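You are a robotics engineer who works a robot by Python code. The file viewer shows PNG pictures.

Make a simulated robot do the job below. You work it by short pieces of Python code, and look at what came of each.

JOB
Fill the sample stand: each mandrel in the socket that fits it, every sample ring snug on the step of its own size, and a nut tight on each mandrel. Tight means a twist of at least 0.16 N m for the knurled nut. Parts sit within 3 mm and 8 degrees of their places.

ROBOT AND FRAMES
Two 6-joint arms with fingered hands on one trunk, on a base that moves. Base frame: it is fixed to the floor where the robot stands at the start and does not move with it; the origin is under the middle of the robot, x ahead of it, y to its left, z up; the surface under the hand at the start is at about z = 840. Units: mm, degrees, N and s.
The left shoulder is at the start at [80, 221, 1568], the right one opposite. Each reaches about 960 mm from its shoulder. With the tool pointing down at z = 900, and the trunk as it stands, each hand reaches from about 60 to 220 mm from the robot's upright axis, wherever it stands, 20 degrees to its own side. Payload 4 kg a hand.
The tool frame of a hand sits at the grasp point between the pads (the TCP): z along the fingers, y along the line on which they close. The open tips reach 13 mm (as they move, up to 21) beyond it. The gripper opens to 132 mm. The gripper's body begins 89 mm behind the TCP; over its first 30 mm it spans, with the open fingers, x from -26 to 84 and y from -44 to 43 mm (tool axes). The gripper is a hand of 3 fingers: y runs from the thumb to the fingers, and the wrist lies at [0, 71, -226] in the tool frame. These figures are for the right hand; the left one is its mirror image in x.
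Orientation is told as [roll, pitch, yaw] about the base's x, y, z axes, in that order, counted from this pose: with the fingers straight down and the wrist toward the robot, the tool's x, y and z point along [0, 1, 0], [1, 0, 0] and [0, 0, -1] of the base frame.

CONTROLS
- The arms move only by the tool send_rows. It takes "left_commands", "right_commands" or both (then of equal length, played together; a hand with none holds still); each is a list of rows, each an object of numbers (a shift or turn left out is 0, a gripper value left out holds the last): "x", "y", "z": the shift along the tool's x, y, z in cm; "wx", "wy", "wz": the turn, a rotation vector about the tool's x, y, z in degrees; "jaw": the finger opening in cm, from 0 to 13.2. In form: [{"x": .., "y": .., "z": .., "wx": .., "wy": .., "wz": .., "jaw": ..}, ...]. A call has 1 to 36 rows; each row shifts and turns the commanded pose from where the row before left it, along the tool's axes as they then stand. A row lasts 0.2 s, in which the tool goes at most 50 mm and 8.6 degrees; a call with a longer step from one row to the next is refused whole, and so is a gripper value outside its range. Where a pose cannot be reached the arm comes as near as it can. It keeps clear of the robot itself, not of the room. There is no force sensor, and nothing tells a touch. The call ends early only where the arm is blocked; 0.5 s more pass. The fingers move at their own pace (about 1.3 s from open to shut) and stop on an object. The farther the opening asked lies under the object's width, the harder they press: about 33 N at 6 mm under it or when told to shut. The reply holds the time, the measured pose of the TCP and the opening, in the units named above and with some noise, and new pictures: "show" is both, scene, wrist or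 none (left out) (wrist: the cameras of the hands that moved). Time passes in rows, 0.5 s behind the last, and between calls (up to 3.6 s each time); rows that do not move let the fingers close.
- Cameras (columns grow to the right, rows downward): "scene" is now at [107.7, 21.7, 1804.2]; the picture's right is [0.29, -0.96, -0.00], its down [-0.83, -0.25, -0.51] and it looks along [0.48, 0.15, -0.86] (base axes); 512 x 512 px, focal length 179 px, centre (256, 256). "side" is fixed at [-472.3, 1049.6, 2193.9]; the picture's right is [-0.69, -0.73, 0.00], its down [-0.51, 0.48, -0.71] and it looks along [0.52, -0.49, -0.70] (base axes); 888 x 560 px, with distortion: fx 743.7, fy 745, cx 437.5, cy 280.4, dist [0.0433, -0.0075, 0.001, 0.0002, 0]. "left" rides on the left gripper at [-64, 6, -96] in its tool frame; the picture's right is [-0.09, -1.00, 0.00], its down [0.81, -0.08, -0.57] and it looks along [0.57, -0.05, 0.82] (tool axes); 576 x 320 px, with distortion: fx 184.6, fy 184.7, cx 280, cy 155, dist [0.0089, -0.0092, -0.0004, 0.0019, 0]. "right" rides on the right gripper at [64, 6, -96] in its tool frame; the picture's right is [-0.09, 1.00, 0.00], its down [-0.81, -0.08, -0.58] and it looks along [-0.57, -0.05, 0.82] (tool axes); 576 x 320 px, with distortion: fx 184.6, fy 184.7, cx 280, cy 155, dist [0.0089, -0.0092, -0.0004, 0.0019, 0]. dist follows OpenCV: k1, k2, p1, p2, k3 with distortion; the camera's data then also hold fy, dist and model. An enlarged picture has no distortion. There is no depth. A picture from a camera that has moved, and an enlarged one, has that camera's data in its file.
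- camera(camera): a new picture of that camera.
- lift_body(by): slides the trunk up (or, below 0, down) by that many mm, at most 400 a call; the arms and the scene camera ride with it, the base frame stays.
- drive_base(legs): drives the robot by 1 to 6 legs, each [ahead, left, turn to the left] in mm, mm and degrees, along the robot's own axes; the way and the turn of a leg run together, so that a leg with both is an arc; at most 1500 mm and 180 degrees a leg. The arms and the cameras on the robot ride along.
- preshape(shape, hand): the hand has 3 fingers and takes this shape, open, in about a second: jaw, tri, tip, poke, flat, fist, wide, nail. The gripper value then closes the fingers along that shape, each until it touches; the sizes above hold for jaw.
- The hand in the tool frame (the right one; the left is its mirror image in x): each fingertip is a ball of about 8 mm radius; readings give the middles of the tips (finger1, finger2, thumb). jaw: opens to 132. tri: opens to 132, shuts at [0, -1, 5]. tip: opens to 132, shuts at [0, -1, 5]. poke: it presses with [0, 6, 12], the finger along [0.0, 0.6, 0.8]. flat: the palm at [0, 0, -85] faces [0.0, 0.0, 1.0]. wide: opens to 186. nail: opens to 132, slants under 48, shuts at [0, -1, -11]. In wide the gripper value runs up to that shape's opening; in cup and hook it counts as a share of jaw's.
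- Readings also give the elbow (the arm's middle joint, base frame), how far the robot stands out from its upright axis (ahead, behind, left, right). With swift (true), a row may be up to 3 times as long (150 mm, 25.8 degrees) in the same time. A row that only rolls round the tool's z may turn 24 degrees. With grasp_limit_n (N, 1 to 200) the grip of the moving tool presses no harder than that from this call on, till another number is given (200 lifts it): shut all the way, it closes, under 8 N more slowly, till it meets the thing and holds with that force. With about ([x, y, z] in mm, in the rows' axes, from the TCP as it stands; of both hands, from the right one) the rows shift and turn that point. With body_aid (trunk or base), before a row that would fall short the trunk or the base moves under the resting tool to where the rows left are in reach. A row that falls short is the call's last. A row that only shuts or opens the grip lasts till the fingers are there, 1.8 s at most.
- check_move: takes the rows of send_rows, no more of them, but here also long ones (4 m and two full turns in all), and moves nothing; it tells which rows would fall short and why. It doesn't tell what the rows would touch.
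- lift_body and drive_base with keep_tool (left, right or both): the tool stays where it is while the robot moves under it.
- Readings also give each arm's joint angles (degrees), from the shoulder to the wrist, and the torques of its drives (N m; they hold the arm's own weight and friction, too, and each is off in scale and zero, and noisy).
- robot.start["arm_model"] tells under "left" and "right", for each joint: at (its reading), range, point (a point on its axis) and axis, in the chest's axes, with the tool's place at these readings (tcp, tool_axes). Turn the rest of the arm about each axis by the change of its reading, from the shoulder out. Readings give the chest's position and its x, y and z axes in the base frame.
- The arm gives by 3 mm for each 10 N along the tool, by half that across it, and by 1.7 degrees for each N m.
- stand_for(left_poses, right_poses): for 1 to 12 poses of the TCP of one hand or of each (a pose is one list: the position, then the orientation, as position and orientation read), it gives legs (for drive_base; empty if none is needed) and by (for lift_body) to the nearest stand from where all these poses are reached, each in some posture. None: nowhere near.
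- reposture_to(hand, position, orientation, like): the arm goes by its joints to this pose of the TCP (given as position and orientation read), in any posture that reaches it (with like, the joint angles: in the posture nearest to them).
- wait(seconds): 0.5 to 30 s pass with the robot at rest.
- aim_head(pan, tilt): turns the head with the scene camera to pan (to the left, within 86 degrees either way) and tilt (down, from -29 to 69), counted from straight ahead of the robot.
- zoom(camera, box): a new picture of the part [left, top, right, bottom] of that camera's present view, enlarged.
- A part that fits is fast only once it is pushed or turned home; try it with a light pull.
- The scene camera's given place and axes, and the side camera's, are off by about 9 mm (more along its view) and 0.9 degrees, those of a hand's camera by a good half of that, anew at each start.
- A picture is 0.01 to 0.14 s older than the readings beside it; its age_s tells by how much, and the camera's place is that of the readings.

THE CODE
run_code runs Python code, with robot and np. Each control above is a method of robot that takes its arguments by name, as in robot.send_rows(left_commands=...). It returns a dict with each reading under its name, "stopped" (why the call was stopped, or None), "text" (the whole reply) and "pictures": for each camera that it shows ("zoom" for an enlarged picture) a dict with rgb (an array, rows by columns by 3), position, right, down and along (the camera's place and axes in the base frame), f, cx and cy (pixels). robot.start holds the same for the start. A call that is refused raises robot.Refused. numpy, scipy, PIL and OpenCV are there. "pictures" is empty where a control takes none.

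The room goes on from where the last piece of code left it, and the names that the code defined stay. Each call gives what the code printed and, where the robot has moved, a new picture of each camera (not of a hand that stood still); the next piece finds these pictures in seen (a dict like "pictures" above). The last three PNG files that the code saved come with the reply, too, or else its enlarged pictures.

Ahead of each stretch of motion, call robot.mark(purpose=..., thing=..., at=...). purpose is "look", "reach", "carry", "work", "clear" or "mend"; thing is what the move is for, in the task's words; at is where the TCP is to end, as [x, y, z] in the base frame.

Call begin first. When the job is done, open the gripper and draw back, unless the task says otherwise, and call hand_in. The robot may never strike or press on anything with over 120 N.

Request:
begin()

```text
The code runs in /workdir/runs/start0.
t: 0.0
left_position: [727.9, 220.8, 1050.5]
left_orientation: [0.0, -28.6, 0.1]
left_gripper_width: 131.9
left_shape: jaw
left_fingertips: [[-11.9, 74.7, 4.4], [12.4, 74.1, 4.4], [-0.3, -74.5, 3.9]]
left_joint angles: [0.0, 36.5, 0.0, 58.9, 0.0, -106.6, 0.0]
left_joint torques: [-1.73, 16.19, -1.39, 8.37, -0.13, 0.39, 0.1]
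left_elbow: [334.4, 219.9, 1288.5]
right_position: [666.7, -150.6, 1047.3]
right_orientation: [0.0, 0.1, 0.0]
right_gripper_width: 131.8
right_shape: jaw
right_fingertips: [[11.5, 73.6, 5.2], [-12.4, 73.9, 5.2], [-0.4, -75.1, 4.1]]
right_joint angles: [-6.1, 56.9, 0.0, 19.1, 4.3, -115.6, 6.6]
right_joint torques: [0.54, 23.1, 0.32, 5.59, -0.24, -0.63, -0.17]
right_elbow: [411.0, -186.5, 1391.6]
trunk travel left (down, up): [-821.0, 19.0]
robot x, y, heading: [0.2, 0.5, 0.1]
stands out: [807.0, 290.0, 293.0, 299.0]
chest position: [7.2, 0.9, 1568.6]
chest axes: [[1.0, 0.0, -0.0039], [0.0, 1.0, -0.0002], [0.0039, 0.0002, 1.0]]
head pan, tilt: [16.8, 59.4]
at 0 s; pictures: scene, right, left, side
```

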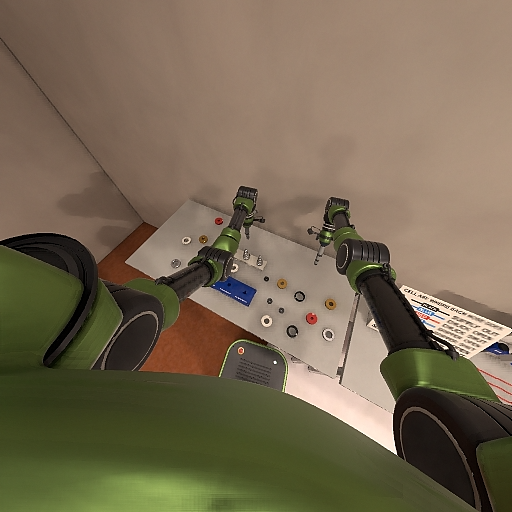

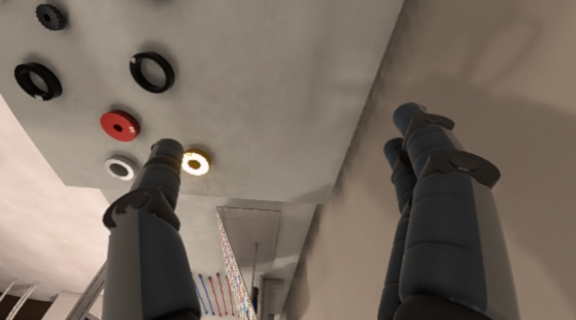

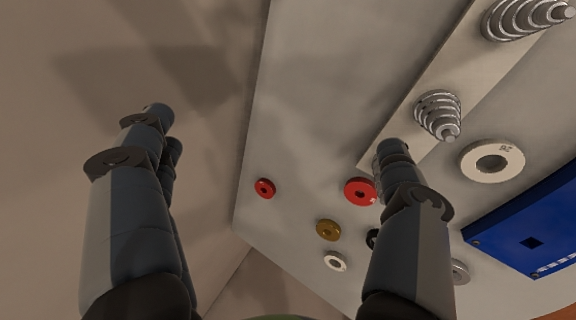

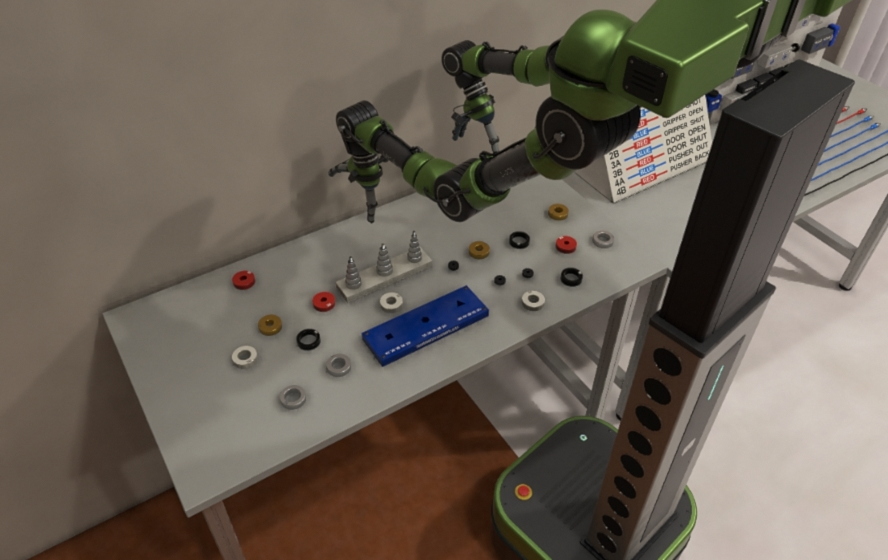

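```python
import numpy as np, json
from PIL import Image
print(robot.start.keys())
print(json.dumps(robot.start['arm_model'],indent=0)[:4000])
for k,v in robot.start['pictures'].items():
    print(k,{a:b for a,b in v.items() if a!='rgb'})
z1=robot.zoom(camera='side',box=[340,270,500,380])
z2=robot.zoom(camera='side',box=[320,215,450,320])
z3=robot.zoom(camera='scene',box=[195,240,285,320])
print(z1['text'])
print({a:(b if a!='rgb' else b.shape) for a,b in z1['pictures']['zoom'].items()})
```

```text
dict_keys(['stopped', 'text', 't', 'left_position', 'left_orientation', 'left_gripper_width', 'left_shape', 'left_fingertips', 'left_joint angles', 'left_joint torques', 'left_elbow', 'right_position', 'right_orientation', 'right_gripper_width', 'right_shape', 'right_fingertips', 'right_joint angles', 'right_joint torques', 'right_elbow', 'trunk travel left (down, up)', 'robot x, y, heading', 'stands out', 'chest position', 'chest axes', 'head pan, tilt', 'pictures', 'arm_model'])
{
"left": {
"at": [
0.0,
36.52,
0.0,
58.88,
0.0,
-106.59,
0.0
],
"range": [
[
-107.0,
107.0
],
[
-66.0,
124.0
],
[
0.0,
0.0
],
[
2.0,
147.0
],
[
-164.0,
164.0
],
[
-115.0,
115.0
],
[
-172.0,
172.0
]
],
"point": [
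[
73.5,
220.5,
104.1
],
[
73.9,
220.5,
0.5
],
[
141.2,
220.5,
-89.7
],
[
328.6,
220.5,
-277.3
],
[
441.3,
220.5,
-304.3
],
[
672.7,
220.5,
-281.5
],
[
659.4,
220.5,
-350.2
]
],
"axis": [
[
-0.0039,
-0.0002,
1.0
],
[
0.0,
-1.0,
-0.0002
],
[
0.0,
0.0,
0.0
],
[
0.0,
-1.0,
-0.0002
],
[
-0.9952,
0.0001,
-0.098
],
[
0.0,
-1.0,
-0.0003
],
[
0.1902,
-0.0003,
0.9817
]
],
"slides": [
false,
false,
false,
false,
false,
false,
false
],
"tcp": [
720.4,
220.6,
-513.1
],
"tool_axes": [
[
0.0001,
1.0,
0.0003
],
[
0.8743,
-0.0002,
0.4854
],
[
0.4854,
0.0002,
-0.8743
]
]
},
"right": {
"at": [
-6.1,
56.86,
0.0,
19.13,
4.33,
-115.65,
6.56
],
"range": [
[
-107.0,
107.0
],
[
-66.0,
124.0
],
[
0.0,
0.0
],
[
2.0,
147.0
],
[
-164.0,
164.0
],
[
-115.0,
115.0
],
[
-172.0,
172.0
]
],
"point": [
[
73.5,
-221.2,
104.0
],
[
73.9,
-221.2,
0.4
],
[
167.8,
-211.1,
-60.7
],
[
407.4,
-185.5,
-171.5
],
[
504.1,
-175.2,
-234.5
],
[
728.7,
-151.2,
-289.9
],
[
684.0,
-151.2,
-343.8
]
],
"axis": [
[
0.0039,
0.0002,
-1.0
],
[
0.1063,
-0.9943,
0.0002
],
[
0.0,
0.0,
0.0
],
[
0.1063,
-0.9943,
0.0002
],
[
0.9657,
0.1032,
-0.2383
],
[
0.0881,
-0.9934,
-0.0732
],
[
-0.6382,
0.0001,
-0.7699
]
],
"slides": [
false,
false,
false,
false,
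false,
false,
false
],
"tcp": [
659.3,
-151.2,
-515.9
],
"tool_axes": [
[
-0.0001,
1.0,
0.0002
],
[
1.0,
0.0001,
0.006
],
[
0.006,
0.0002,
-1.0
]
]
}
}
scene {'position': array([ 107.7,   21.7, 1804.2]), 'right': array([ 2.893e-01, -9.572e-01, -9.000e-04]), 'down': array([-0.8261, -0.2491, -0.5055]), 'along': array([ 0.4836,  0.147 , -0.8628]), 'f': 179.3, 'cx': 256.0, 'cy': 256.0, 'age_s': 0.032}
right {'position': array([ 674. ,  -86.4, 1144. ]), 'right': array([ 0.9957, -0.0922, -0.0024]), 'down': array([-0.0741, -0.8152,  0.5743]), 'along': array([-0.0548, -0.5717, -0.8186]), 'f': 184.6, 'cx': 280.0, 'cy': 155.0, 'fy': 184.7, 'dist': array([ 0.0089, -0.0092, -0.0004,  0.0019,  0.    ]), 'model': 'radial', 'age_s': 0.043}
left {'position': array([ 688.3,  157.2, 1135.9]), 'right': array([-0.8747, -0.0931, -0.4756]), 'down': array([-0.3418,  0.8143,  0.4692]), 'along': array([ 0.3436,  0.573 , -0.744 ]), 'f': 184.6, 'cx': 280.0, 'cy': 155.0, 'fy': 184.7, 'dist': array([ 0.0089, -0.0092, -0.0004,  0.0019,  0.    ]), 'model': 'radial', 'age_s': 0.028}
side {'position': array([-472.3, 1049.6, 2193.9]), 'right': array([-0.6874, -0.7263,  0.    ]), 'down': array([-0.5102,  0.4828, -0.7117]), 'along': array([ 0.5169, -0.4892, -0.7024]), 'f': 743.7, 'cx': 437.5, 'cy': 280.4, 'fy': 745.0, 'dist': array([ 0.0433, -0.0075,  0.001 ,  0.0002,  0.    ]), 'model': 'radial', 'age_s': 0.114}
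5.12 times; it has an f, cx and cy of its own
{'position': array([-472.3, 1049.6, 2193.9]), 'right': array([-0.6874, -0.7263,  0.    ]), 'down': array([-0.5102,  0.4828, -0.7117]), 'along': array([ 0.5169, -0.4892, -0.7024]), 'f': 3810.4, 'cx': 533.4, 'cy': 53.2, 'age_s': 0.114, 'rgb': (562, 888, 3)}
at 0 s; pictures: 002_zoom.png, 003_zoom.png, 004_zoom.png
```

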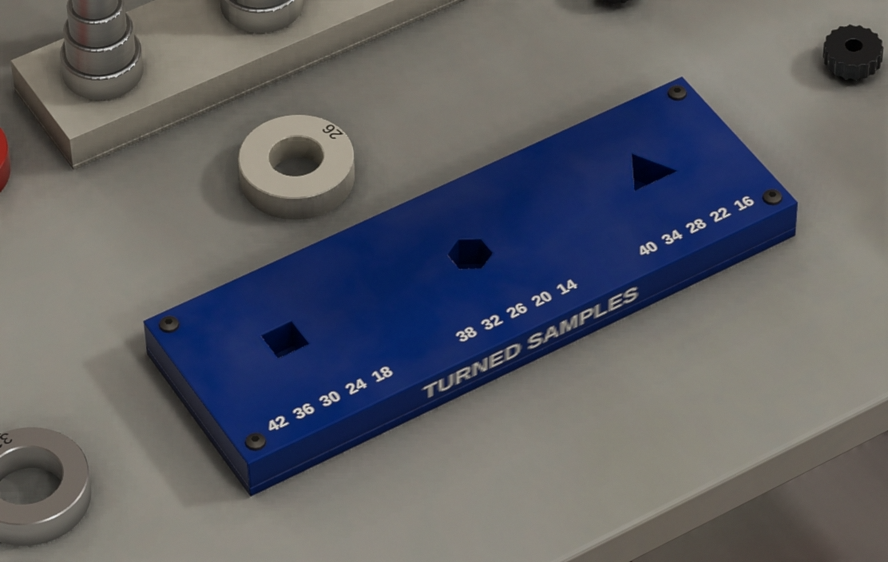

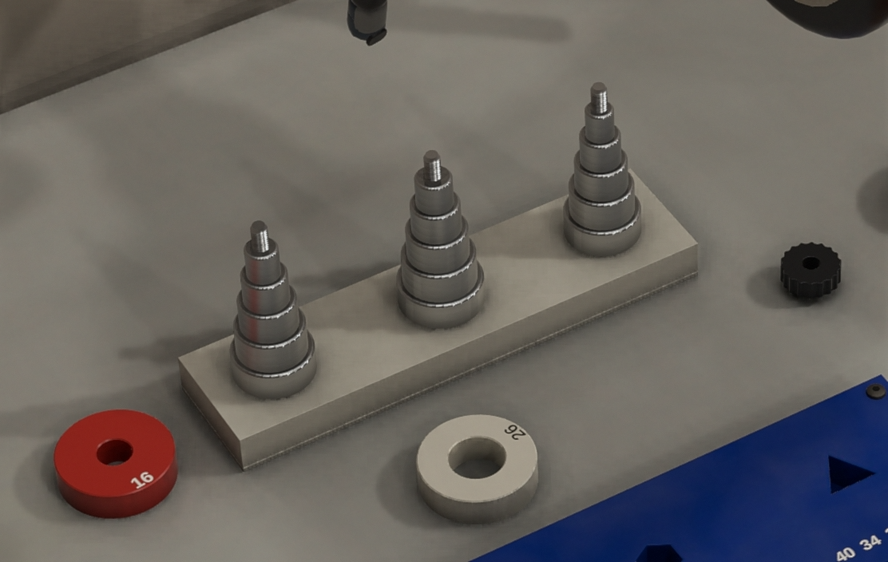

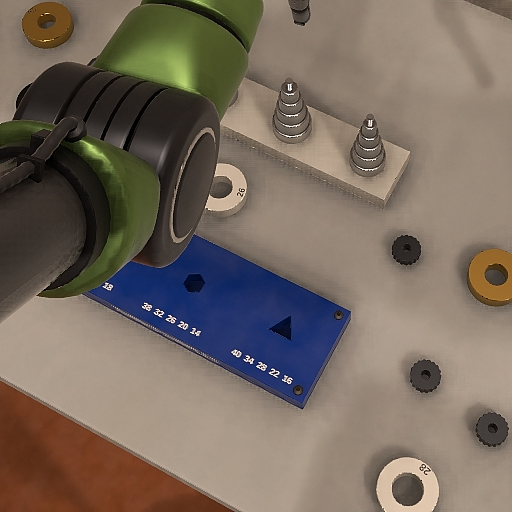

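```python
import os,pickle
def Z(cam,box,name=None):
    r=robot.zoom(camera=cam,box=[int(round(b)) for b in box])
    p=r['pictures']['zoom']
    if name:
        Image.fromarray(p['rgb']).save(name+'.png')
    return p
PIC={}
PIC['sL1']=Z('side',[215,255,360,350],'sL1')
PIC['sL2']=Z('side',[215,325,360,420],'sL2')
PIC['sR1']=Z('side',[485,195,630,290],'sR1')
PIC['sR2']=Z('side',[440,228,585,322])
PIC['sStand']=z1['pictures']['zoom'];PIC['sRack']=z2['pictures']['zoom'];PIC['cStand']=z3['pictures']['zoom']
```

```text
at 0 s; pictures: sL1.png, sL2.png, sR1.png
```

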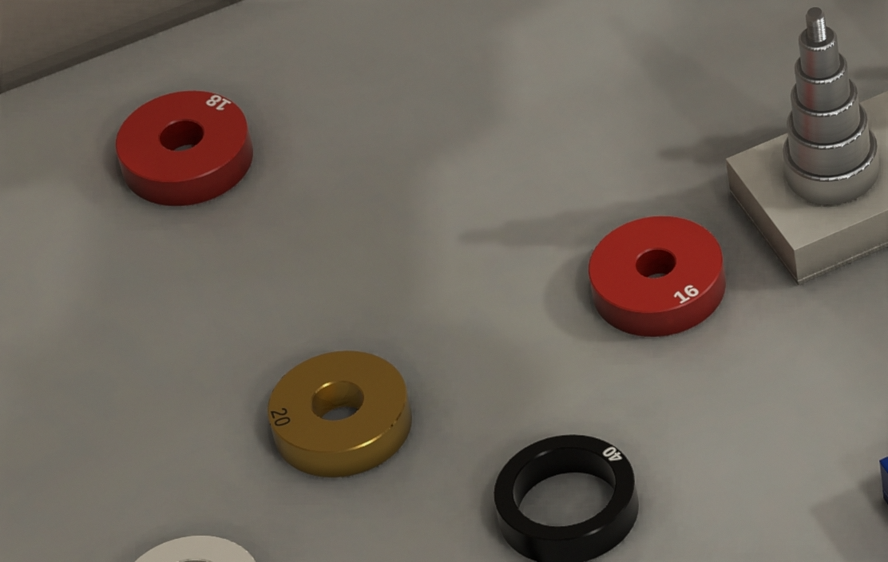

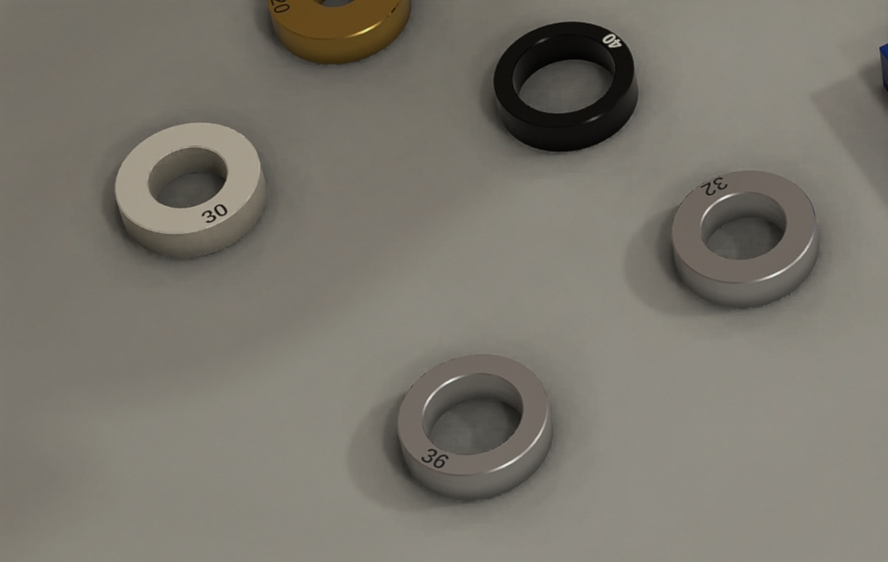

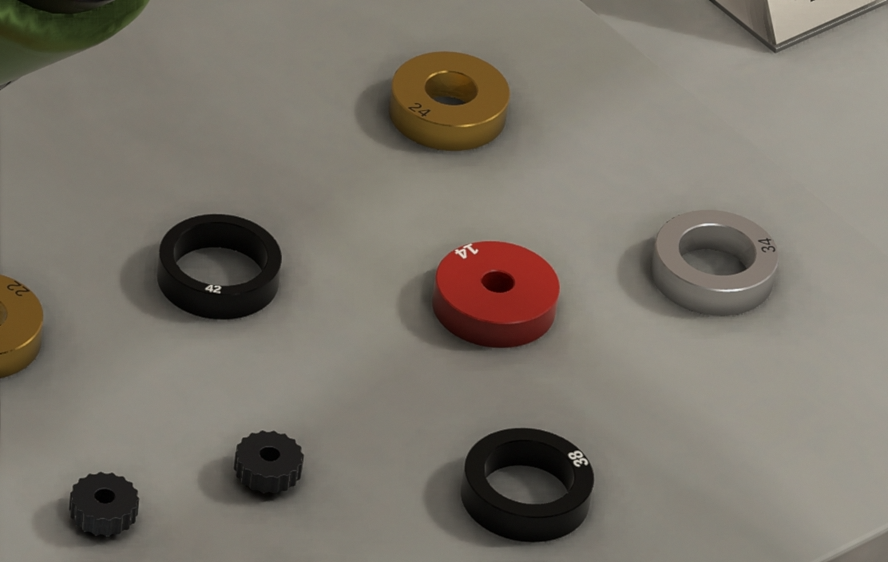

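```python
import cv2
from scipy.spatial.transform import Rotation as Rot
from scipy.optimize import least_squares
np.set_printoptions(precision=2,suppress=True,linewidth=160)
def camR(p):
    M=np.array([p['right'],p['down'],p['along']],float).T
    U,S,Vt=np.linalg.svd(M); return U@Vt
def ray0(p,u,v):
    if 'dist' in p:
        K=np.array([[p['f'],0,p['cx']],[0,p['fy'],p['cy']],[0,0,1]])
        xy=cv2.undistortPoints(np.array([[[u,v]]],float),K,np.array(p['dist']))[0,0]
    else: xy=[(u-p['cx'])/p['f'],(v-p['cy'])/p['f']]
    d=camR(p)@np.array([xy[0],xy[1],1.]); return np.array(p['position'],float),d/np.linalg.norm(d)
def onz0(p,u,v,z):
    o,d=ray0(p,u,v); return o+d*(z-o[2])/d[2]
def tri0(obs):
    A=np.zeros((3,3));b=np.zeros(3)
    for p,u,v in obs:
        o,d=ray0(p,u,v);M=np.eye(3)-np.outer(d,d);A+=M;b+=M@o
    X=np.linalg.solve(A,b)
    return X,[np.linalg.norm(np.cross(X-ray0(p,u,v)[0],ray0(p,u,v)[1])) for p,u,v in obs]
S0=robot.start['pictures']
side_px={18:(243.5,279),16:(323.5,299),20:(269.5,323),40:(308,338),30:(244,354.5),32:(338,363),36:(292.5,395),26:(391.5,299.5),22:(479,247.5),42:(519,238),24:(558,210),14:(566.5,242.5),34:(603,237.5),38:(571.5,275),28:(533,297.5),'n1':(453.5,264),'n2':(499.5,279),'n3':(527.5,272)}
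for k,(u,v) in side_px.items(): print(k,onz0(S0['side'],u,v,854))
for nm,(u,v) in dict(sq=(285,339),hx=(470,254),tr=(648,172),c1=(144,322),c2=(683,77),c3=(797,202),c4=(248,464)).items(): print(nm,onz0(PIC['sStand'],u,v,860))
print(tri0([(PIC['sStand'],470,254),(PIC['cStand'],194.5,283)]))
print(tri0([(PIC['sStand'],297,156),(PIC['cStand'],220,186)]))
print(tri0([(PIC['sRack'],432,155),(PIC['cStand'],289.5,81)]))
print(tri0([(PIC['sRack'],599,87),(PIC['cStand'],370,117)]))
for nm,(u,v) in dict(t1=(104,314),t2=(189,514),t3=(668,270)).items(): print(nm,onz0(S0['side'],u,v,840))
PIC['l1']=Z('left',[380,70,540,190],'l1')
PIC['l2']=Z('left',[440,0,576,76],'l2')
PIC['l3']=Z('left',[440,190,576,290],'l3')
```

```text
18 [859.31 473.89 854.  ]
16 [661.62 368.7  854.  ]
20 [686.82 512.17 854.  ]
40 [584.   473.36 854.  ]
30 [645.18 610.92 854.  ]
32 [474.95 468.59 854.  ]
36 [472.63 597.25 854.  ]
26 [543.49 246.53 854.  ]
22 [528.32 -50.8  854.  ]
42 [ 480.42 -157.3   854.  ]
24 [ 485.02 -326.3   854.  ]
14 [ 379.99 -236.64  854.  ]
34 [ 325.04 -324.22  854.  ]
38 [ 290.53 -148.37  854.  ]
28 [305.15 -15.51 854.  ]
n1 [529.28  43.89 854.  ]
n2 [407.97  -2.8  854.  ]
n3 [375.84 -74.38 854.  ]
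sq [451.52 333.67 860.  ]
hx [431.7  235.32 860.  ]
tr [411.91 136.53 860.  ]
c1 [504.53 374.46 860.  ]
c2 [446.2   78.31 860.  ]
c3 [348.69  98.6  860.  ]
c4 [406.61 394.31 860.  ]
(array([402.51, 261.05, 902.24]), [np.float64(0.5096468955443269), np.float64(0.5096468955443805)])
(array([507.15, 275.09, 897.57]), [np.float64(0.8552677434196777), np.float64(0.8552677434195869)])
(array([588.82, 224.53, 994.51]), [np.float64(2.410975862095206), np.float64(2.4109758620952344)])
(array([570.68, 140.34, 996.93]), [np.float64(1.6569173569916553), np.float64(1.656917356991819)])
t1 [1002.94  782.8   840.  ]
t2 [387.03 904.79 840.  ]
t3 [ 137.55 -358.4   840.  ]
at 0 s; pictures: l1.png, l2.png, l3.png
```

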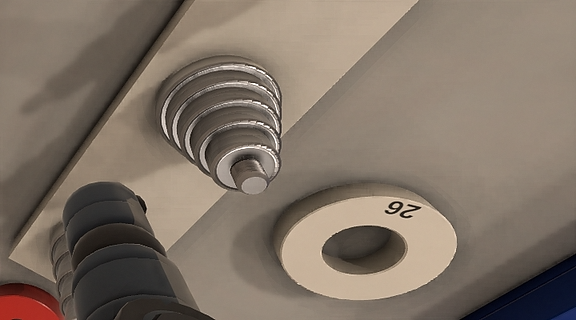

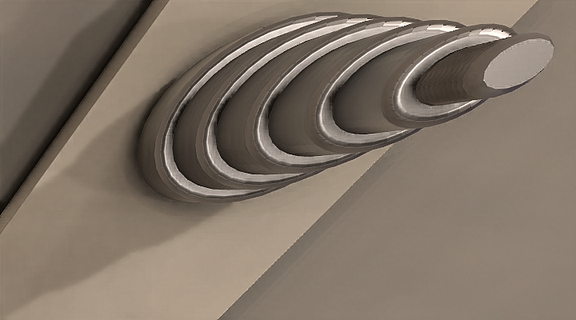

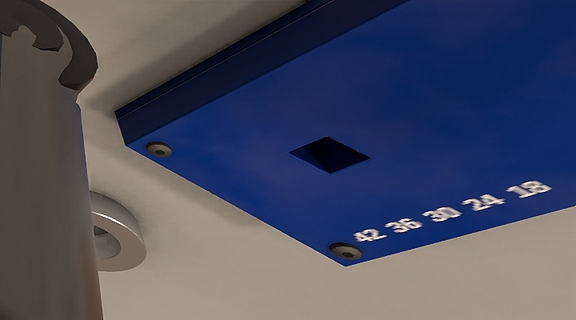

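```python
PIC['c1']=Z('scene',[250,268,336,354],'c1')
PIC['c2']=Z('scene',[160,205,246,291],'c2')
PIC['r1']=Z('right',[0,0,260,200],'r1')
```

```text
at 0 s; pictures: c1.png, c2.png, r1.png
```

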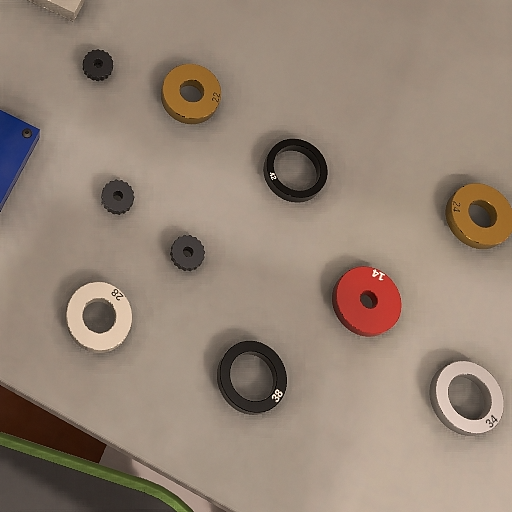

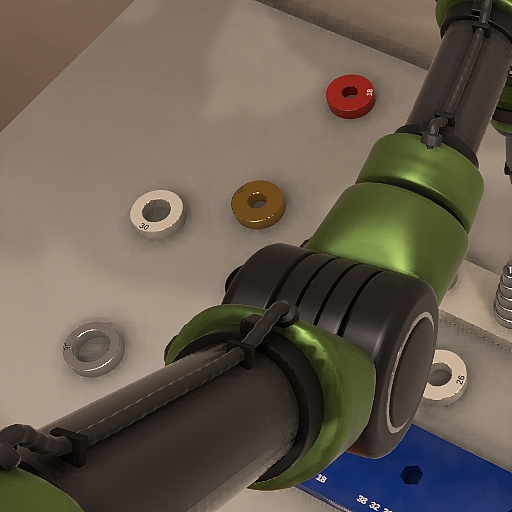

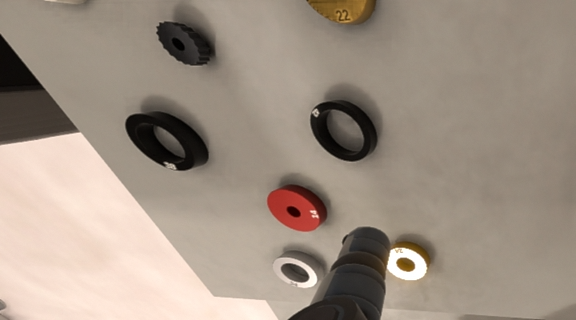

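```python
PIC['l4']=Z('left',[230,160,410,290],'l4')
PIC['sHands']=Z('side',[320,30,560,230],'sHands')
PIC['cHands']=Z('scene',[230,180,350,270],'cHands')
```

```text
at 0 s; pictures: l4.png, sHands.png, cHands.png
```

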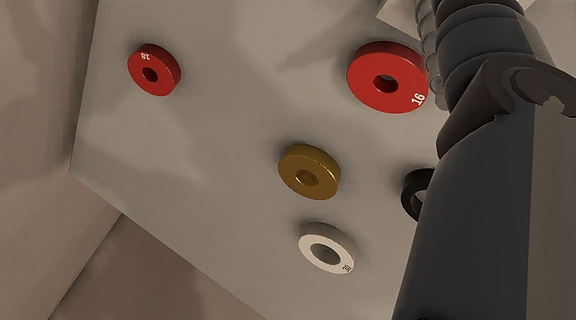

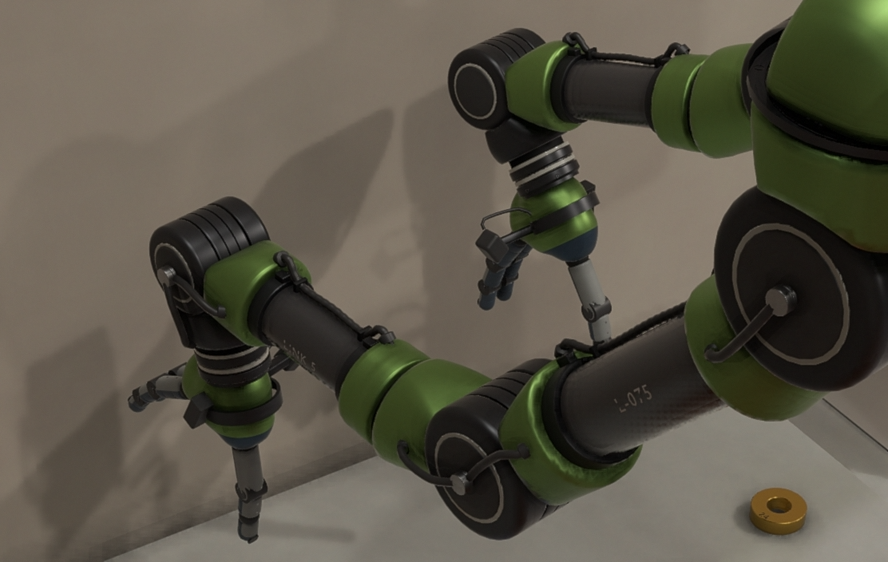

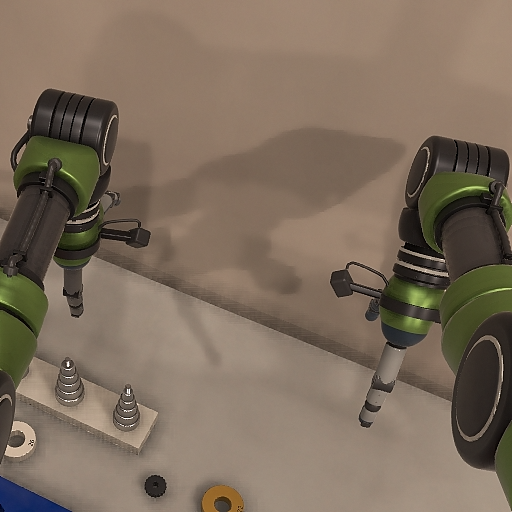

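```python
R0=np.array([[0,1,0],[1,0,0],[0,0,-1.]]).T
def ori2R(o): return Rot.from_euler('xyz',o,degrees=True).as_matrix()@R0
def R2ori(R): return Rot.from_matrix(R@R0.T).as_euler('xyz',degrees=True)
st=robot.start
for k in PIC: PIC[k]['cam']={'s':'side','c':'scene','l':'left','r':'right'}[k[0]]
for k in S0: PIC['0'+k]=dict(S0[k],cam=k)
clicks={
'sL1':{18:(182,134),16:(656,262),20:(337,400),40:(564,487)},
'sL2':{30:(188,177),40:(564,73),32:(744,226),36:(473,413)},
'sR1':{24:(451,88),42:(219,253),14:(497,281),34:(717,249),38:(528,473),'n3':(269,454),'n2':(105,496)},
'sRack':{16:(115,452),26:(477,457),'n1':(811,263),'mA':(259,226),'mB':(432,155),'mC':(599,87)},
'sStand':{26:(297,156),'n2':(854,46),'sq':(285,339),'hx':(470,254),'c1':(144,322),'c2':(683,77),'c3':(797,202),'c4':(248,464),'s1':(168,323),'s2':(677,91),'s3':(771,195),'s4':(255,439)},
'c1':{'n1':(98,63),22:(191,91),42:(295,169),24:(483,213),'n2':(118,195),'n3':(188,252),28:(98,315),14:(369,299),38:(252,376),34:(470,397),'s2':(27,132)},
'c2':{18:(349,92),30:(156,210),20:(257,200),36:(91,346),26:(440,374),'hx':(412,475)},
'cStand':{20:(47,21),26:(221,186),'hx':(194.5,283),'n1':(406,248),'n2':(425,375),'n3':(492,429),28:(407,489),22:(495,274),'s2':(339,315),'s3':(299,390),'mB':(289.5,81),'mC':(370,117)},
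'r1':{'n3':(178,44),38:(162,143),42:(342,131),14:(293,211),34:(294,272),24:(405,265)},
'l4':{18:(150,74),16:(386,83),20:(307,178),30:(325,254)},
'l1':{26:(364,249),'mB':(254,185)},'l2':{'mC':(518,63)},
'l3':{'sq':(330,154),'s1':(158,151),'s4':(344,253),'c1':(125,146),'c4':(346,267)},
'0side':{22:(479,247.5),28:(533,297.5)},
}
CAL={c:np.zeros(6) for c in ['scene','side','left','right']}
def campose(p,cal=None):
    c=(cal or CAL)[p['cam']]
    R=camR(p) if '_R' not in p else p['_R']; p['_R']=R
    return np.array(p['position'])+R@c[:3], R@Rot.from_rotvec(np.radians(c[3:])).as_matrix()
def projc(p,X):
    x=X[:,0]/X[:,2];y=X[:,1]/X[:,2]
    if 'dist' in p:
        k1,k2,p1,p2,k3=p['dist'];r2=x*x+y*y;g=1+k1*r2+k2*r2*r2
        x,y=x*g+2*p1*x*y+p2*(r2+2*x*x),y*g+p1*(r2+2*y*y)+2*p2*x*y
    return np.stack([p['f']*x+p['cx'],p.get('fy',p['f'])*y+p['cy']],-1)
def proj(p,P,cal=None):
    o,R=campose(p,cal);P=np.asarray(P,float)
    uv=projc(p,(np.atleast_2d(P)-o)@R)
    return uv[0] if P.ndim==1 else uv
def ray(p,u,v):
    o,R=campose(p);_,d=ray0(p,u,v);return o,R@p['_R'].T@d
def onz(p,u,v,z):
    o,d=ray(p,u,v);return o+d*(z-o[2])/d[2]
def tip(hand,i,r=st): return np.array(r[hand+'_position'])+ori2R(r[hand+'_orientation'])@np.array(r[hand+'_fingertips'][i])
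known=[('cHands',tip('right',2),(366,422),1.5),('cHands',tip('left',2),(77,311),1.5),('sHands',tip('left',2),(249,533),2.5),('sHands',tip('right',0),(486,302),2.5),
 ('0left',tip('left',2),(392,152),2),('0right',tip('right',2),(167,153),2),('0right',tip('right',0),(410,119),2),('0left',tip('left',0),(157,118),2)]
names=sorted({k for c in clicks.values() for k in c},key=str)
X0={}
for n in names:
    for pk,c in clicks.items():
        if n in c: X0[n]=onz0(PIC[pk],*c[n],950 if str(n)[0]=='m' else 855);break
grp=lambda n:'ring' if isinstance(n,int) else {'n':'nut','m':'man','c':'top','h':'top'}.get(n[0],'top' if n=='sq' else 'screw')
G=['ring','nut','man','top','screw']
def unpack(x):
    cal={c:x[6*i:6*i+6] for i,c in enumerate(CAL)}
    zs=dict(zip(G,x[24:29]))
    P={n:np.array([x[29+2*i],x[30+2*i],zs[grp(n)]]) for i,n in enumerate(names)}
    return cal,zs,P
def res(x):
    cal,zs,P=unpack(x);r=[]
    for pk,c in clicks.items():
        for n,uv in c.items(): r+=list((proj(PIC[pk],P[n],cal)-uv)/0.8)
    for pk,X,uv,s in known: r+=list((proj(PIC[pk],X,cal)-uv)/s)
    for c in cal:
        k=1 if c in('scene','side') else .55
        r+=list(cal[c][:3]/(6*k))+list(cal[c][3:]/(.6*k))
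    return np.array(r)
x0=np.r_[np.zeros(24),855,855,950,860,862,np.concatenate([X0[n][:2] for n in names])]
s=least_squares(res,x0,loss='soft_l1')
cal,zs,P=unpack(s.x);print(cal,zs,np.sqrt(np.mean(s.fun**2)))
for n in names: print(n,P[n])
for pk,X,uv,_ in known: print(pk,proj(PIC[pk],X,cal)-uv, proj(PIC[pk],X)-uv)
for pk,c in clicks.items(): print(pk,{n:tuple(np.round(proj(PIC[pk],P[n],cal)-uv,1).tolist()) for n,uv in c.items()})
CAL.update({k:v.copy() for k,v in cal.items()})
```

```text
{'scene': array([ 0.15, -5.97,  0.84,  0.1 ,  0.9 ,  0.05]), 'side': array([-4.27, -5.92,  0.  , -0.53, -0.32, -0.42]), 'left': array([ 0.19,  3.05, -3.24,  0.11, -0.2 ,  0.22]), 'right': array([-1.96,  1.26,  3.31, -0.09,  0.09, -0.45])} {'ring': np.float64(857.3057943459737), 'nut': np.float64(856.8504258831047), 'man': np.float64(956.4835002250334), 'top': np.float64(864.9129997909018), 'screw': np.float64(866.8386703083656)} 0.6176133606988659
14 [ 379.8  -209.23  857.31]
16 [652.9  392.66 857.31]
18 [852.51 496.66 857.31]
20 [678.91 533.79 857.31]
22 [523.41 -22.26 857.31]
24 [ 483.05 -298.08  857.31]
26 [536.59 271.74 857.31]
28 [301.28  10.62 857.31]
30 [635.22 632.03 857.31]
32 [468.62 488.08 857.31]
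34 [ 325.6  -299.36  857.31]
36 [466.7  615.97 857.31]
38 [ 290.78 -124.35  857.31]
40 [578.82 493.45 857.31]
42 [ 477.87 -130.58  857.31]
c1 [498.34 396.79 864.91]
c2 [442.06 103.37 864.91]
c3 [345.82 122.   864.91]
c4 [401.25 414.98 864.91]
hx [426.96 258.21 864.91]
mA [638.97 308.97 956.48]
mB [622.18 220.97 956.48]
mC [605.42 133.   956.48]
n1 [525.43  69.58 856.85]
n2 [405.53  19.85 856.85]
n3 [374.82 -51.31 856.85]
s1 [488.78 389.9  866.84]
s2 [435.9  113.72 866.84]
s3 [356.13 129.01 866.84]
s4 [409.17 404.87 866.84]
sq [445.7  355.4  864.91]
cHands [ 2.15 -2.77] [15.45 -9.03]
cHands [-0.48 -1.35] [11.77 -7.26]
sHands [-0.71 -2.59] [-18.64  11.44]
sHands [1.25 0.09] [-17.99  13.74]
0left [-0.1   0.15] [2.31 4.86]
0right [-0.42  0.32] [0.1 3.4]
0right [-2.92 -1.25] [-9.96  1.31]
0left [ 0.38 -0.24] [-3.88  2.96]
sL1 {18: (-0.0, 0.5), 16: (0.3, 0.4), 20: (0.2, 0.1), 40: (0.2, -0.4)}
sL2 {30: (-0.1, -0.0), 40: (-0.2, 0.4), 32: (0.0, -0.0), 36: (0.0, 0.2)}
sR1 {24: (-0.0, -0.2), 42: (-0.3, 0.9), 14: (-0.0, 0.2), 34: (0.1, 0.4), 38: (0.0, -0.3), 'n3': (0.5, -0.0), 'n2': (-0.1, 0.1)}
sRack {16: (-0.0, -0.5), 26: (0.7, -0.7), 'n1': (-0.2, -0.1), 'mA': (0.0, 0.0), 'mB': (0.1, 0.2), 'mC': (-0.1, -0.0)}
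sStand {26: (-0.1, -1.4), 'n2': (-0.2, -0.6), 'sq': (0.7, 0.1), 'hx': (-0.1, 0.0), 'c1': (-0.7, -0.2), 'c2': (-0.0, -0.0), 'c3': (-0.0, -0.0), 'c4': (0.2, 0.0), 's1': (-0.3, -0.1), 's2': (-0.2, 0.1), 's3': (0.3, -0.1), 's4': (-1.1, 0.1)}
c1 {'n1': (-0.2, 0.3), 22: (-0.1, -0.4), 42: (1.3, -1.8), 24: (-0.4, 0.7), 'n2': (-0.4, 1.1), 'n3': (-0.3, 0.1), 28: (0.3, 0.1), 14: (-0.3, 0.2), 38: (0.5, -0.1), 34: (-0.3, -0.1), 's2': (0.3, 0.8)}
c2 {18: (0.7, -0.2), 30: (0.1, 0.3), 20: (-0.0, 0.3), 36: (0.4, -0.3), 26: (-0.8, 0.2), 'hx': (0.0, -0.0)}
cStand {20: (-0.5, -0.2), 26: (-0.4, 0.9), 'hx': (0.1, 0.2), 'n1': (0.3, 0.2), 'n2': (0.2, 0.1), 'n3': (0.2, -0.4), 28: (-0.2, -0.2), 22: (0.3, 0.3), 's2': (-0.0, -0.4), 's3': (-0.4, -0.6), 'mB': (-0.3, -0.3), 'mC': (0.2, -0.3)}
r1 {'n3': (0.4, -0.8), 38: (-0.8, -0.4), 42: (-1.0, 1.6), 14: (0.8, 0.3), 34: (1.0, 0.9), 24: (0.5, -0.1)}
l4 {18: (-0.1, -0.2), 16: (-0.4, 0.4), 20: (-0.7, -0.4), 30: (0.1, -0.1)}
l1 {26: (-0.3, 0.8), 'mB': (-0.0, -0.2)}
l2 {'mC': (0.1, 0.0)}
l3 {'sq': (-0.4, 0.2), 's1': (0.2, -0.0), 's4': (0.5, -0.5), 'c1': (0.6, -0.1), 'c4': (-0.1, 0.0)}
0side {22: (-0.1, 0.6), 28: (0.1, 1.3)}
at 0 s; pictures: none, as the robot has not moved
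```

```python
def Zat(cam,X,zoom=6,ref=None,name=None,up=1):
    p0=ref or PIC['0'+cam]
    u,v=proj(p0,np.array(X,float));H,W=p0['rgb'].shape[:2]
    w,h=W/zoom/2,H/zoom/2
    u=np.clip(u,w,W-w);v=np.clip(v,h,H-h)
    p=Z(cam,[u-w,v-h,u+w,v+h]);p['cam']=cam
    if name: save(p['rgb'],name,up)
    return p
def save(im,name,up=1):
    if up!=1: im=cv2.resize(im,None,fx=up,fy=up,interpolation=cv2.INTER_CUBIC)
    Image.fromarray(im).save(name+'.png')
def crop(p,X,half,up):
    u,v=proj(p,np.array(X,float));u=int(u);v=int(v)
    hw,hh=(half,half) if np.isscalar(half) else half
    im=cv2.copyMakeBorder(p['rgb'],400,400,400,400,cv2.BORDER_CONSTANT)
    return cv2.resize(im[v+400-hh:v+400+hh,u+400-hw:u+400+hw],None,fx=up,fy=up,interpolation=cv2.INTER_CUBIC)
PIC['sM']=Zat('side',[622,221,905])
save(np.hstack([crop(PIC['sM'],[P[m][0],P[m][1],905],(60,120),4) for m in ['mA','mB','mC']]),'mand')
PIC['sN']=Zat('side',[440,10,850])
PIC['rN']=Zat('right',P['n3'],name='rN',up=2)
save(np.hstack([crop(PIC['sN'],P[m],55,4) for m in ['n1','n2','n3']]),'nuts')
```

```text
at 0 s; pictures: mand.png, rN.png, nuts.png
```

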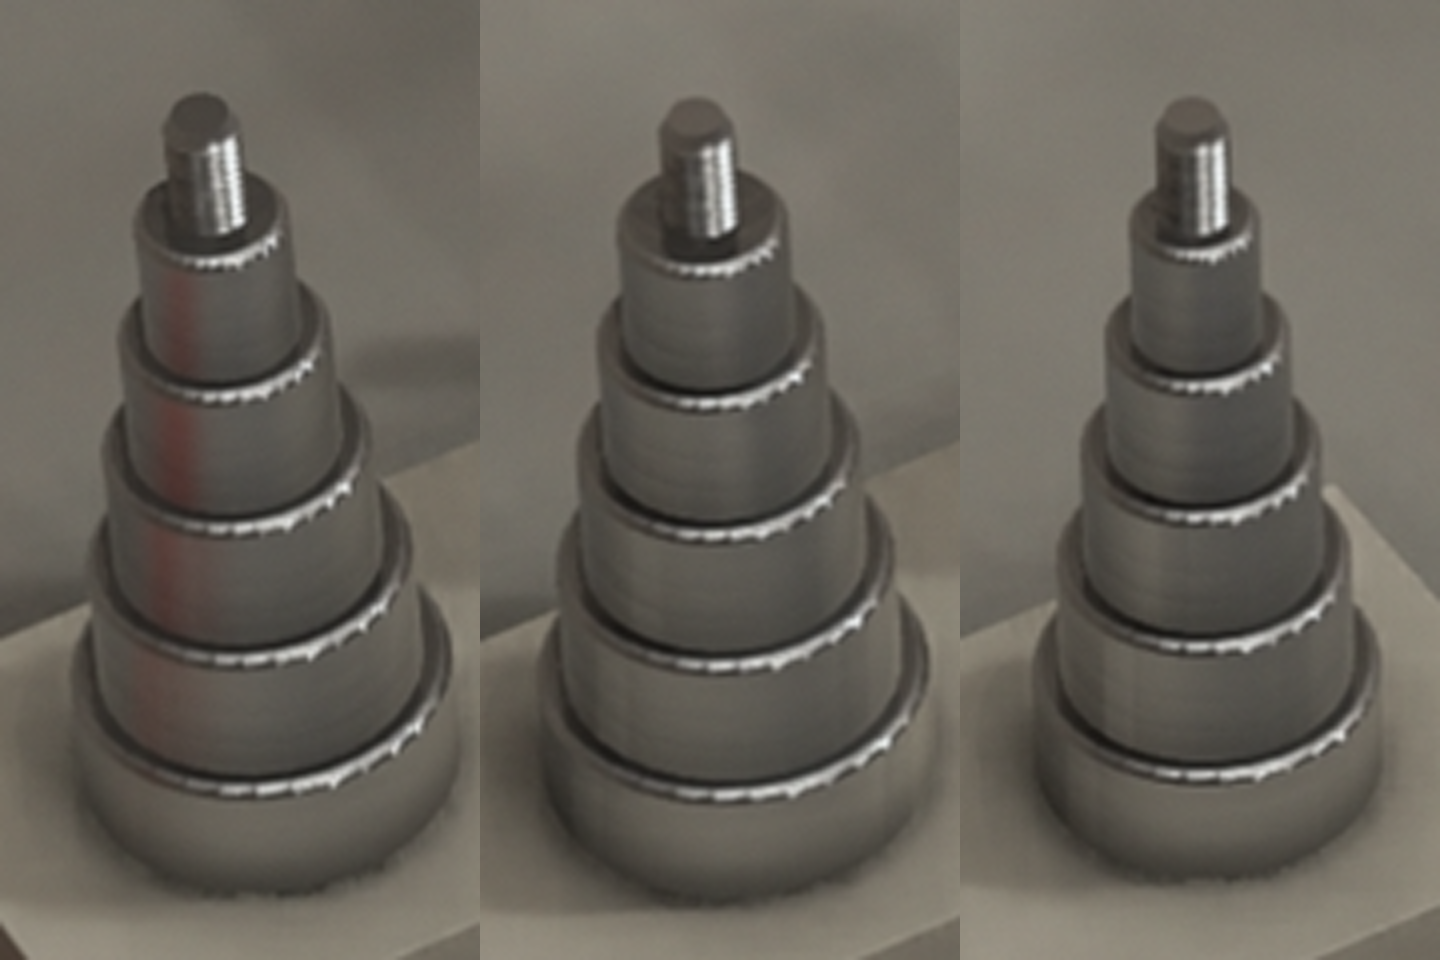

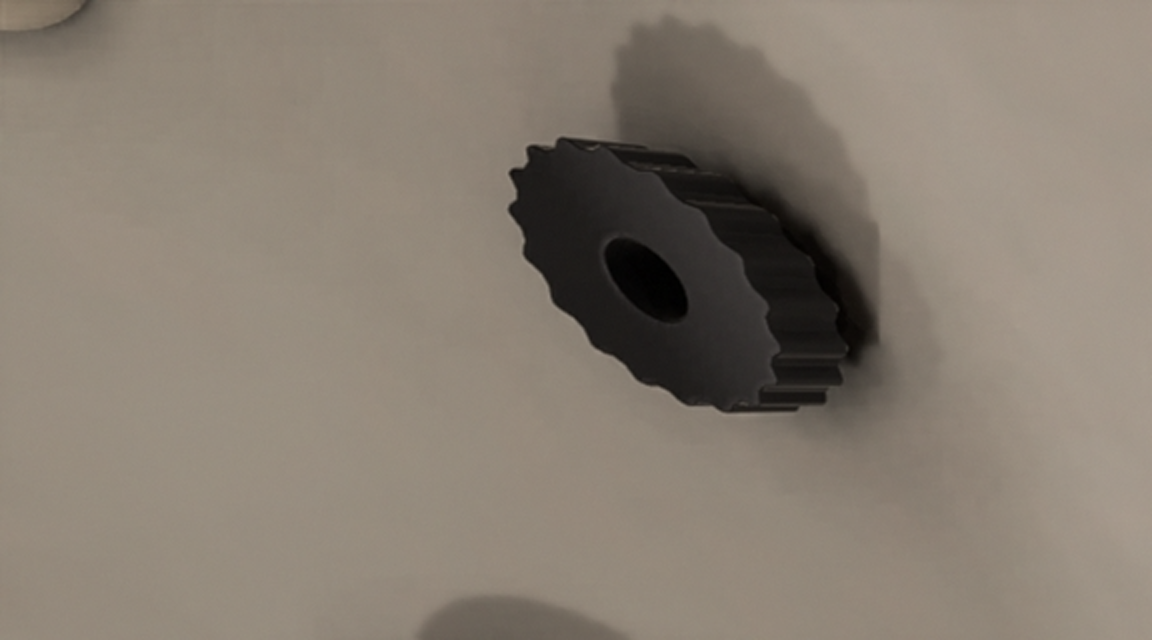

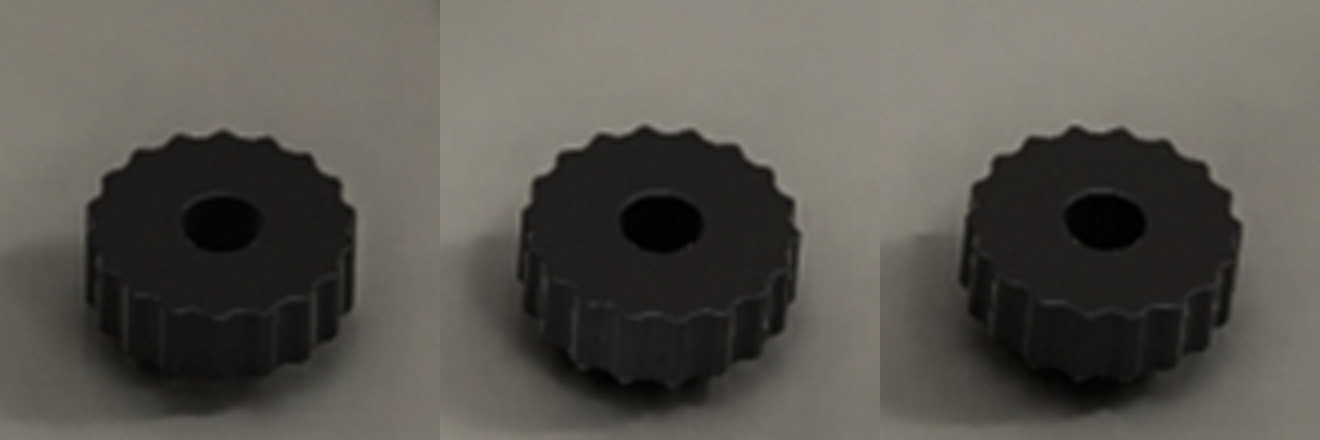

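```python
from scipy import ndimage as ndi
def circ(c,r,ax=(0,0,1),n=72,a0=0,a1=360):
    ax=np.array(ax,float);ax/=np.linalg.norm(ax)
    e1=np.cross([0,1,0],ax);e1/=np.linalg.norm(e1);e2=np.cross(ax,e1)
    a=np.radians(np.linspace(a0,a1,n,endpoint=False))
    return np.array(c)+r*(np.outer(np.cos(a),e1)+np.outer(np.sin(a),e2))
def fimg(p):
    if '_f' not in p: p['_f']=cv2.GaussianBlur(np.sqrt(p['rgb'].astype(np.float32)+8)*16,(0,0),0.7)
    return p['_f']
def edges(p,uv,nrm,w=4,thr=2.0):
    f=fimg(p);t=np.arange(-w-1,w+1.01,.25);H,W=f.shape[:2]
    tg=np.stack([-nrm[:,1],nrm[:,0]],1)
    prof=0
    for s in(-1,0,1):
        pts=uv[:,None,:]+t[None,:,None]*nrm[:,None,:]+s*tg[:,None,:]
        prof=prof+np.stack([ndi.map_coordinates(f[...,c],[pts[...,1],pts[...,0]],order=1,mode='nearest') for c in range(3)],-1)/3
    g=np.linalg.norm(prof[:,4:]-prof[:,:-4],axis=2)/np.sqrt(3);tt=t[2:-2]
    gw=g*np.exp(-.5*(tt/(w*.8))**2)
    i=gw.argmax(1);ok=(i>0)&(i<len(tt)-1)
    i=np.clip(i,1,len(tt)-2);k=np.arange(len(i))
    a,b,c=g[k,i-1],g[k,i],g[k,i+1];d=np.clip(.5*(a-c)/np.minimum(a-2*b+c,-1e-6),-1,1)
    off=tt[i]+.25*d
    ok&=(b>thr)&(uv[:,0]>w+2)&(uv[:,0]<W-w-3)&(uv[:,1]>w+2)&(uv[:,1]<H-w-3)
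    return uv+off[:,None]*nrm,ok,b
def normals(uv,uv2):
    t=uv2-uv;t/=np.linalg.norm(t,axis=1)[:,None];return np.stack([t[:,1],-t[:,0]],1)
def circ_uv(p,c,r,ax=(0,0,1),n=72,a0=0,a1=360,cal=None):
    uv=proj(p,circ(c,r,ax,n,a0,a1),cal);return uv,normals(uv,proj(p,circ(c,r,ax,n,a0+.5,a1+.5),cal))
def overlay(p,curves,up=2,box=None,pts=None):
    im=cv2.resize(p['rgb'],None,fx=up,fy=up,interpolation=cv2.INTER_CUBIC)
    for C in curves:
        for u,v in proj(p,np.atleast_2d(C)):
            if abs(u)<1e4 and abs(v)<1e4: cv2.circle(im,(int(round((u+.5)*up-.5)),int(round((v+.5)*up-.5))),1,(0,255,0),-1)
    if pts is not None:
        for u,v in pts: cv2.circle(im,(int(round((u+.5)*up-.5)),int(round((v+.5)*up-.5))),1,(255,0,255),-1)
    if box is not None: im=im[max(0,int(box[1]*up)):int(box[3]*up),max(0,int(box[0]*up)):int(box[2]*up)]
    return im
RINGS=[k for k in P if isinstance(k,int)]
for k in RINGS: PIC['s%d'%k+'r']=Zat('side',P[k])
def facing(p,c,half=70):
    o,_=campose(p);a=np.degrees(np.arctan2(o[1]-c[1],o[0]-c[0]));return a-half,a+half
RD={}
for k in sorted(RINGS):
    p=PIC['s%dr'%k];c=P[k].copy()
    # scan the outer radius
    best=max(np.arange(24,32,.25),key=lambda r:np.median(edges(p,*circ_uv(p,c,r),w=1)[2]))
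    x=np.array([c[0],c[1],best,k/2+.3,15.])
    for w in(5,3,2):
        def model(x):
            cc=np.array([x[0],x[1],c[2]]);a0,a1=facing(p,cc,60)
            A=[circ_uv(p,cc,x[2]),circ_uv(p,cc,x[3]),circ_uv(p,cc-[0,0,x[4]],x[2],n=24,a0=a0,a1=a1)]
            return np.vstack([a[0] for a in A]),np.vstack([a[1] for a in A])
        uv,nr=model(x);e,ok,g=edges(p,uv,nr,w)
        f=lambda x:(((model(x)[0]-e)*nr).sum(1))[ok]
        s=least_squares(f,x,loss='cauchy',f_scale=.4);x=s.x
    RD[k]=x;print(k,x[:2],'OD %.2f ID %.2f h %.2f'%(2*x[2],2*x[3],x[4]),ok.sum(),np.median(abs(s.fun)).round(2))
```

```text
14 [ 379.5  -209.04] OD 55.35 ID 14.25 h 14.82 168 0.19
16 [652.75 393.29] OD 55.49 ID 16.25 h 14.62 168 0.17
18 [852.2  497.25] OD 55.52 ID 18.28 h 14.69 168 0.14
20 [679.19 533.93] OD 54.55 ID 21.52 h 16.20 165 0.18
22 [523.33 -22.95] OD 55.53 ID 22.39 h 14.77 167 0.17
24 [ 482.72 -297.57] OD 55.59 ID 24.36 h 14.89 168 0.22
26 [536.18 272.73] OD 55.68 ID 26.38 h 15.52 168 0.15
28 [301.12   9.74] OD 55.53 ID 28.39 h 15.42 168 0.17
30 [635.28 632.33] OD 55.71 ID 30.32 h 14.49 167 0.08
32 [468.69 488.32] OD 55.55 ID 32.51 h 15.48 166 0.29
34 [ 326.02 -299.38] OD 54.40 ID 35.24 h 16.38 168 0.21
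36 [466.36 616.38] OD 55.62 ID 36.57 h 15.27 164 0.28
38 [ 290.67 -124.75] OD 55.34 ID 38.58 h 14.59 168 0.17
40 [578.58 493.68] OD 55.42 ID 40.59 h 14.57 164 0.12
42 [ 477.42 -130.86] OD 55.34 ID 42.63 h 14.55 166 0.18
at 0 s; pictures: 033_zoom.png, 034_zoom.png, 035_zoom.png
```

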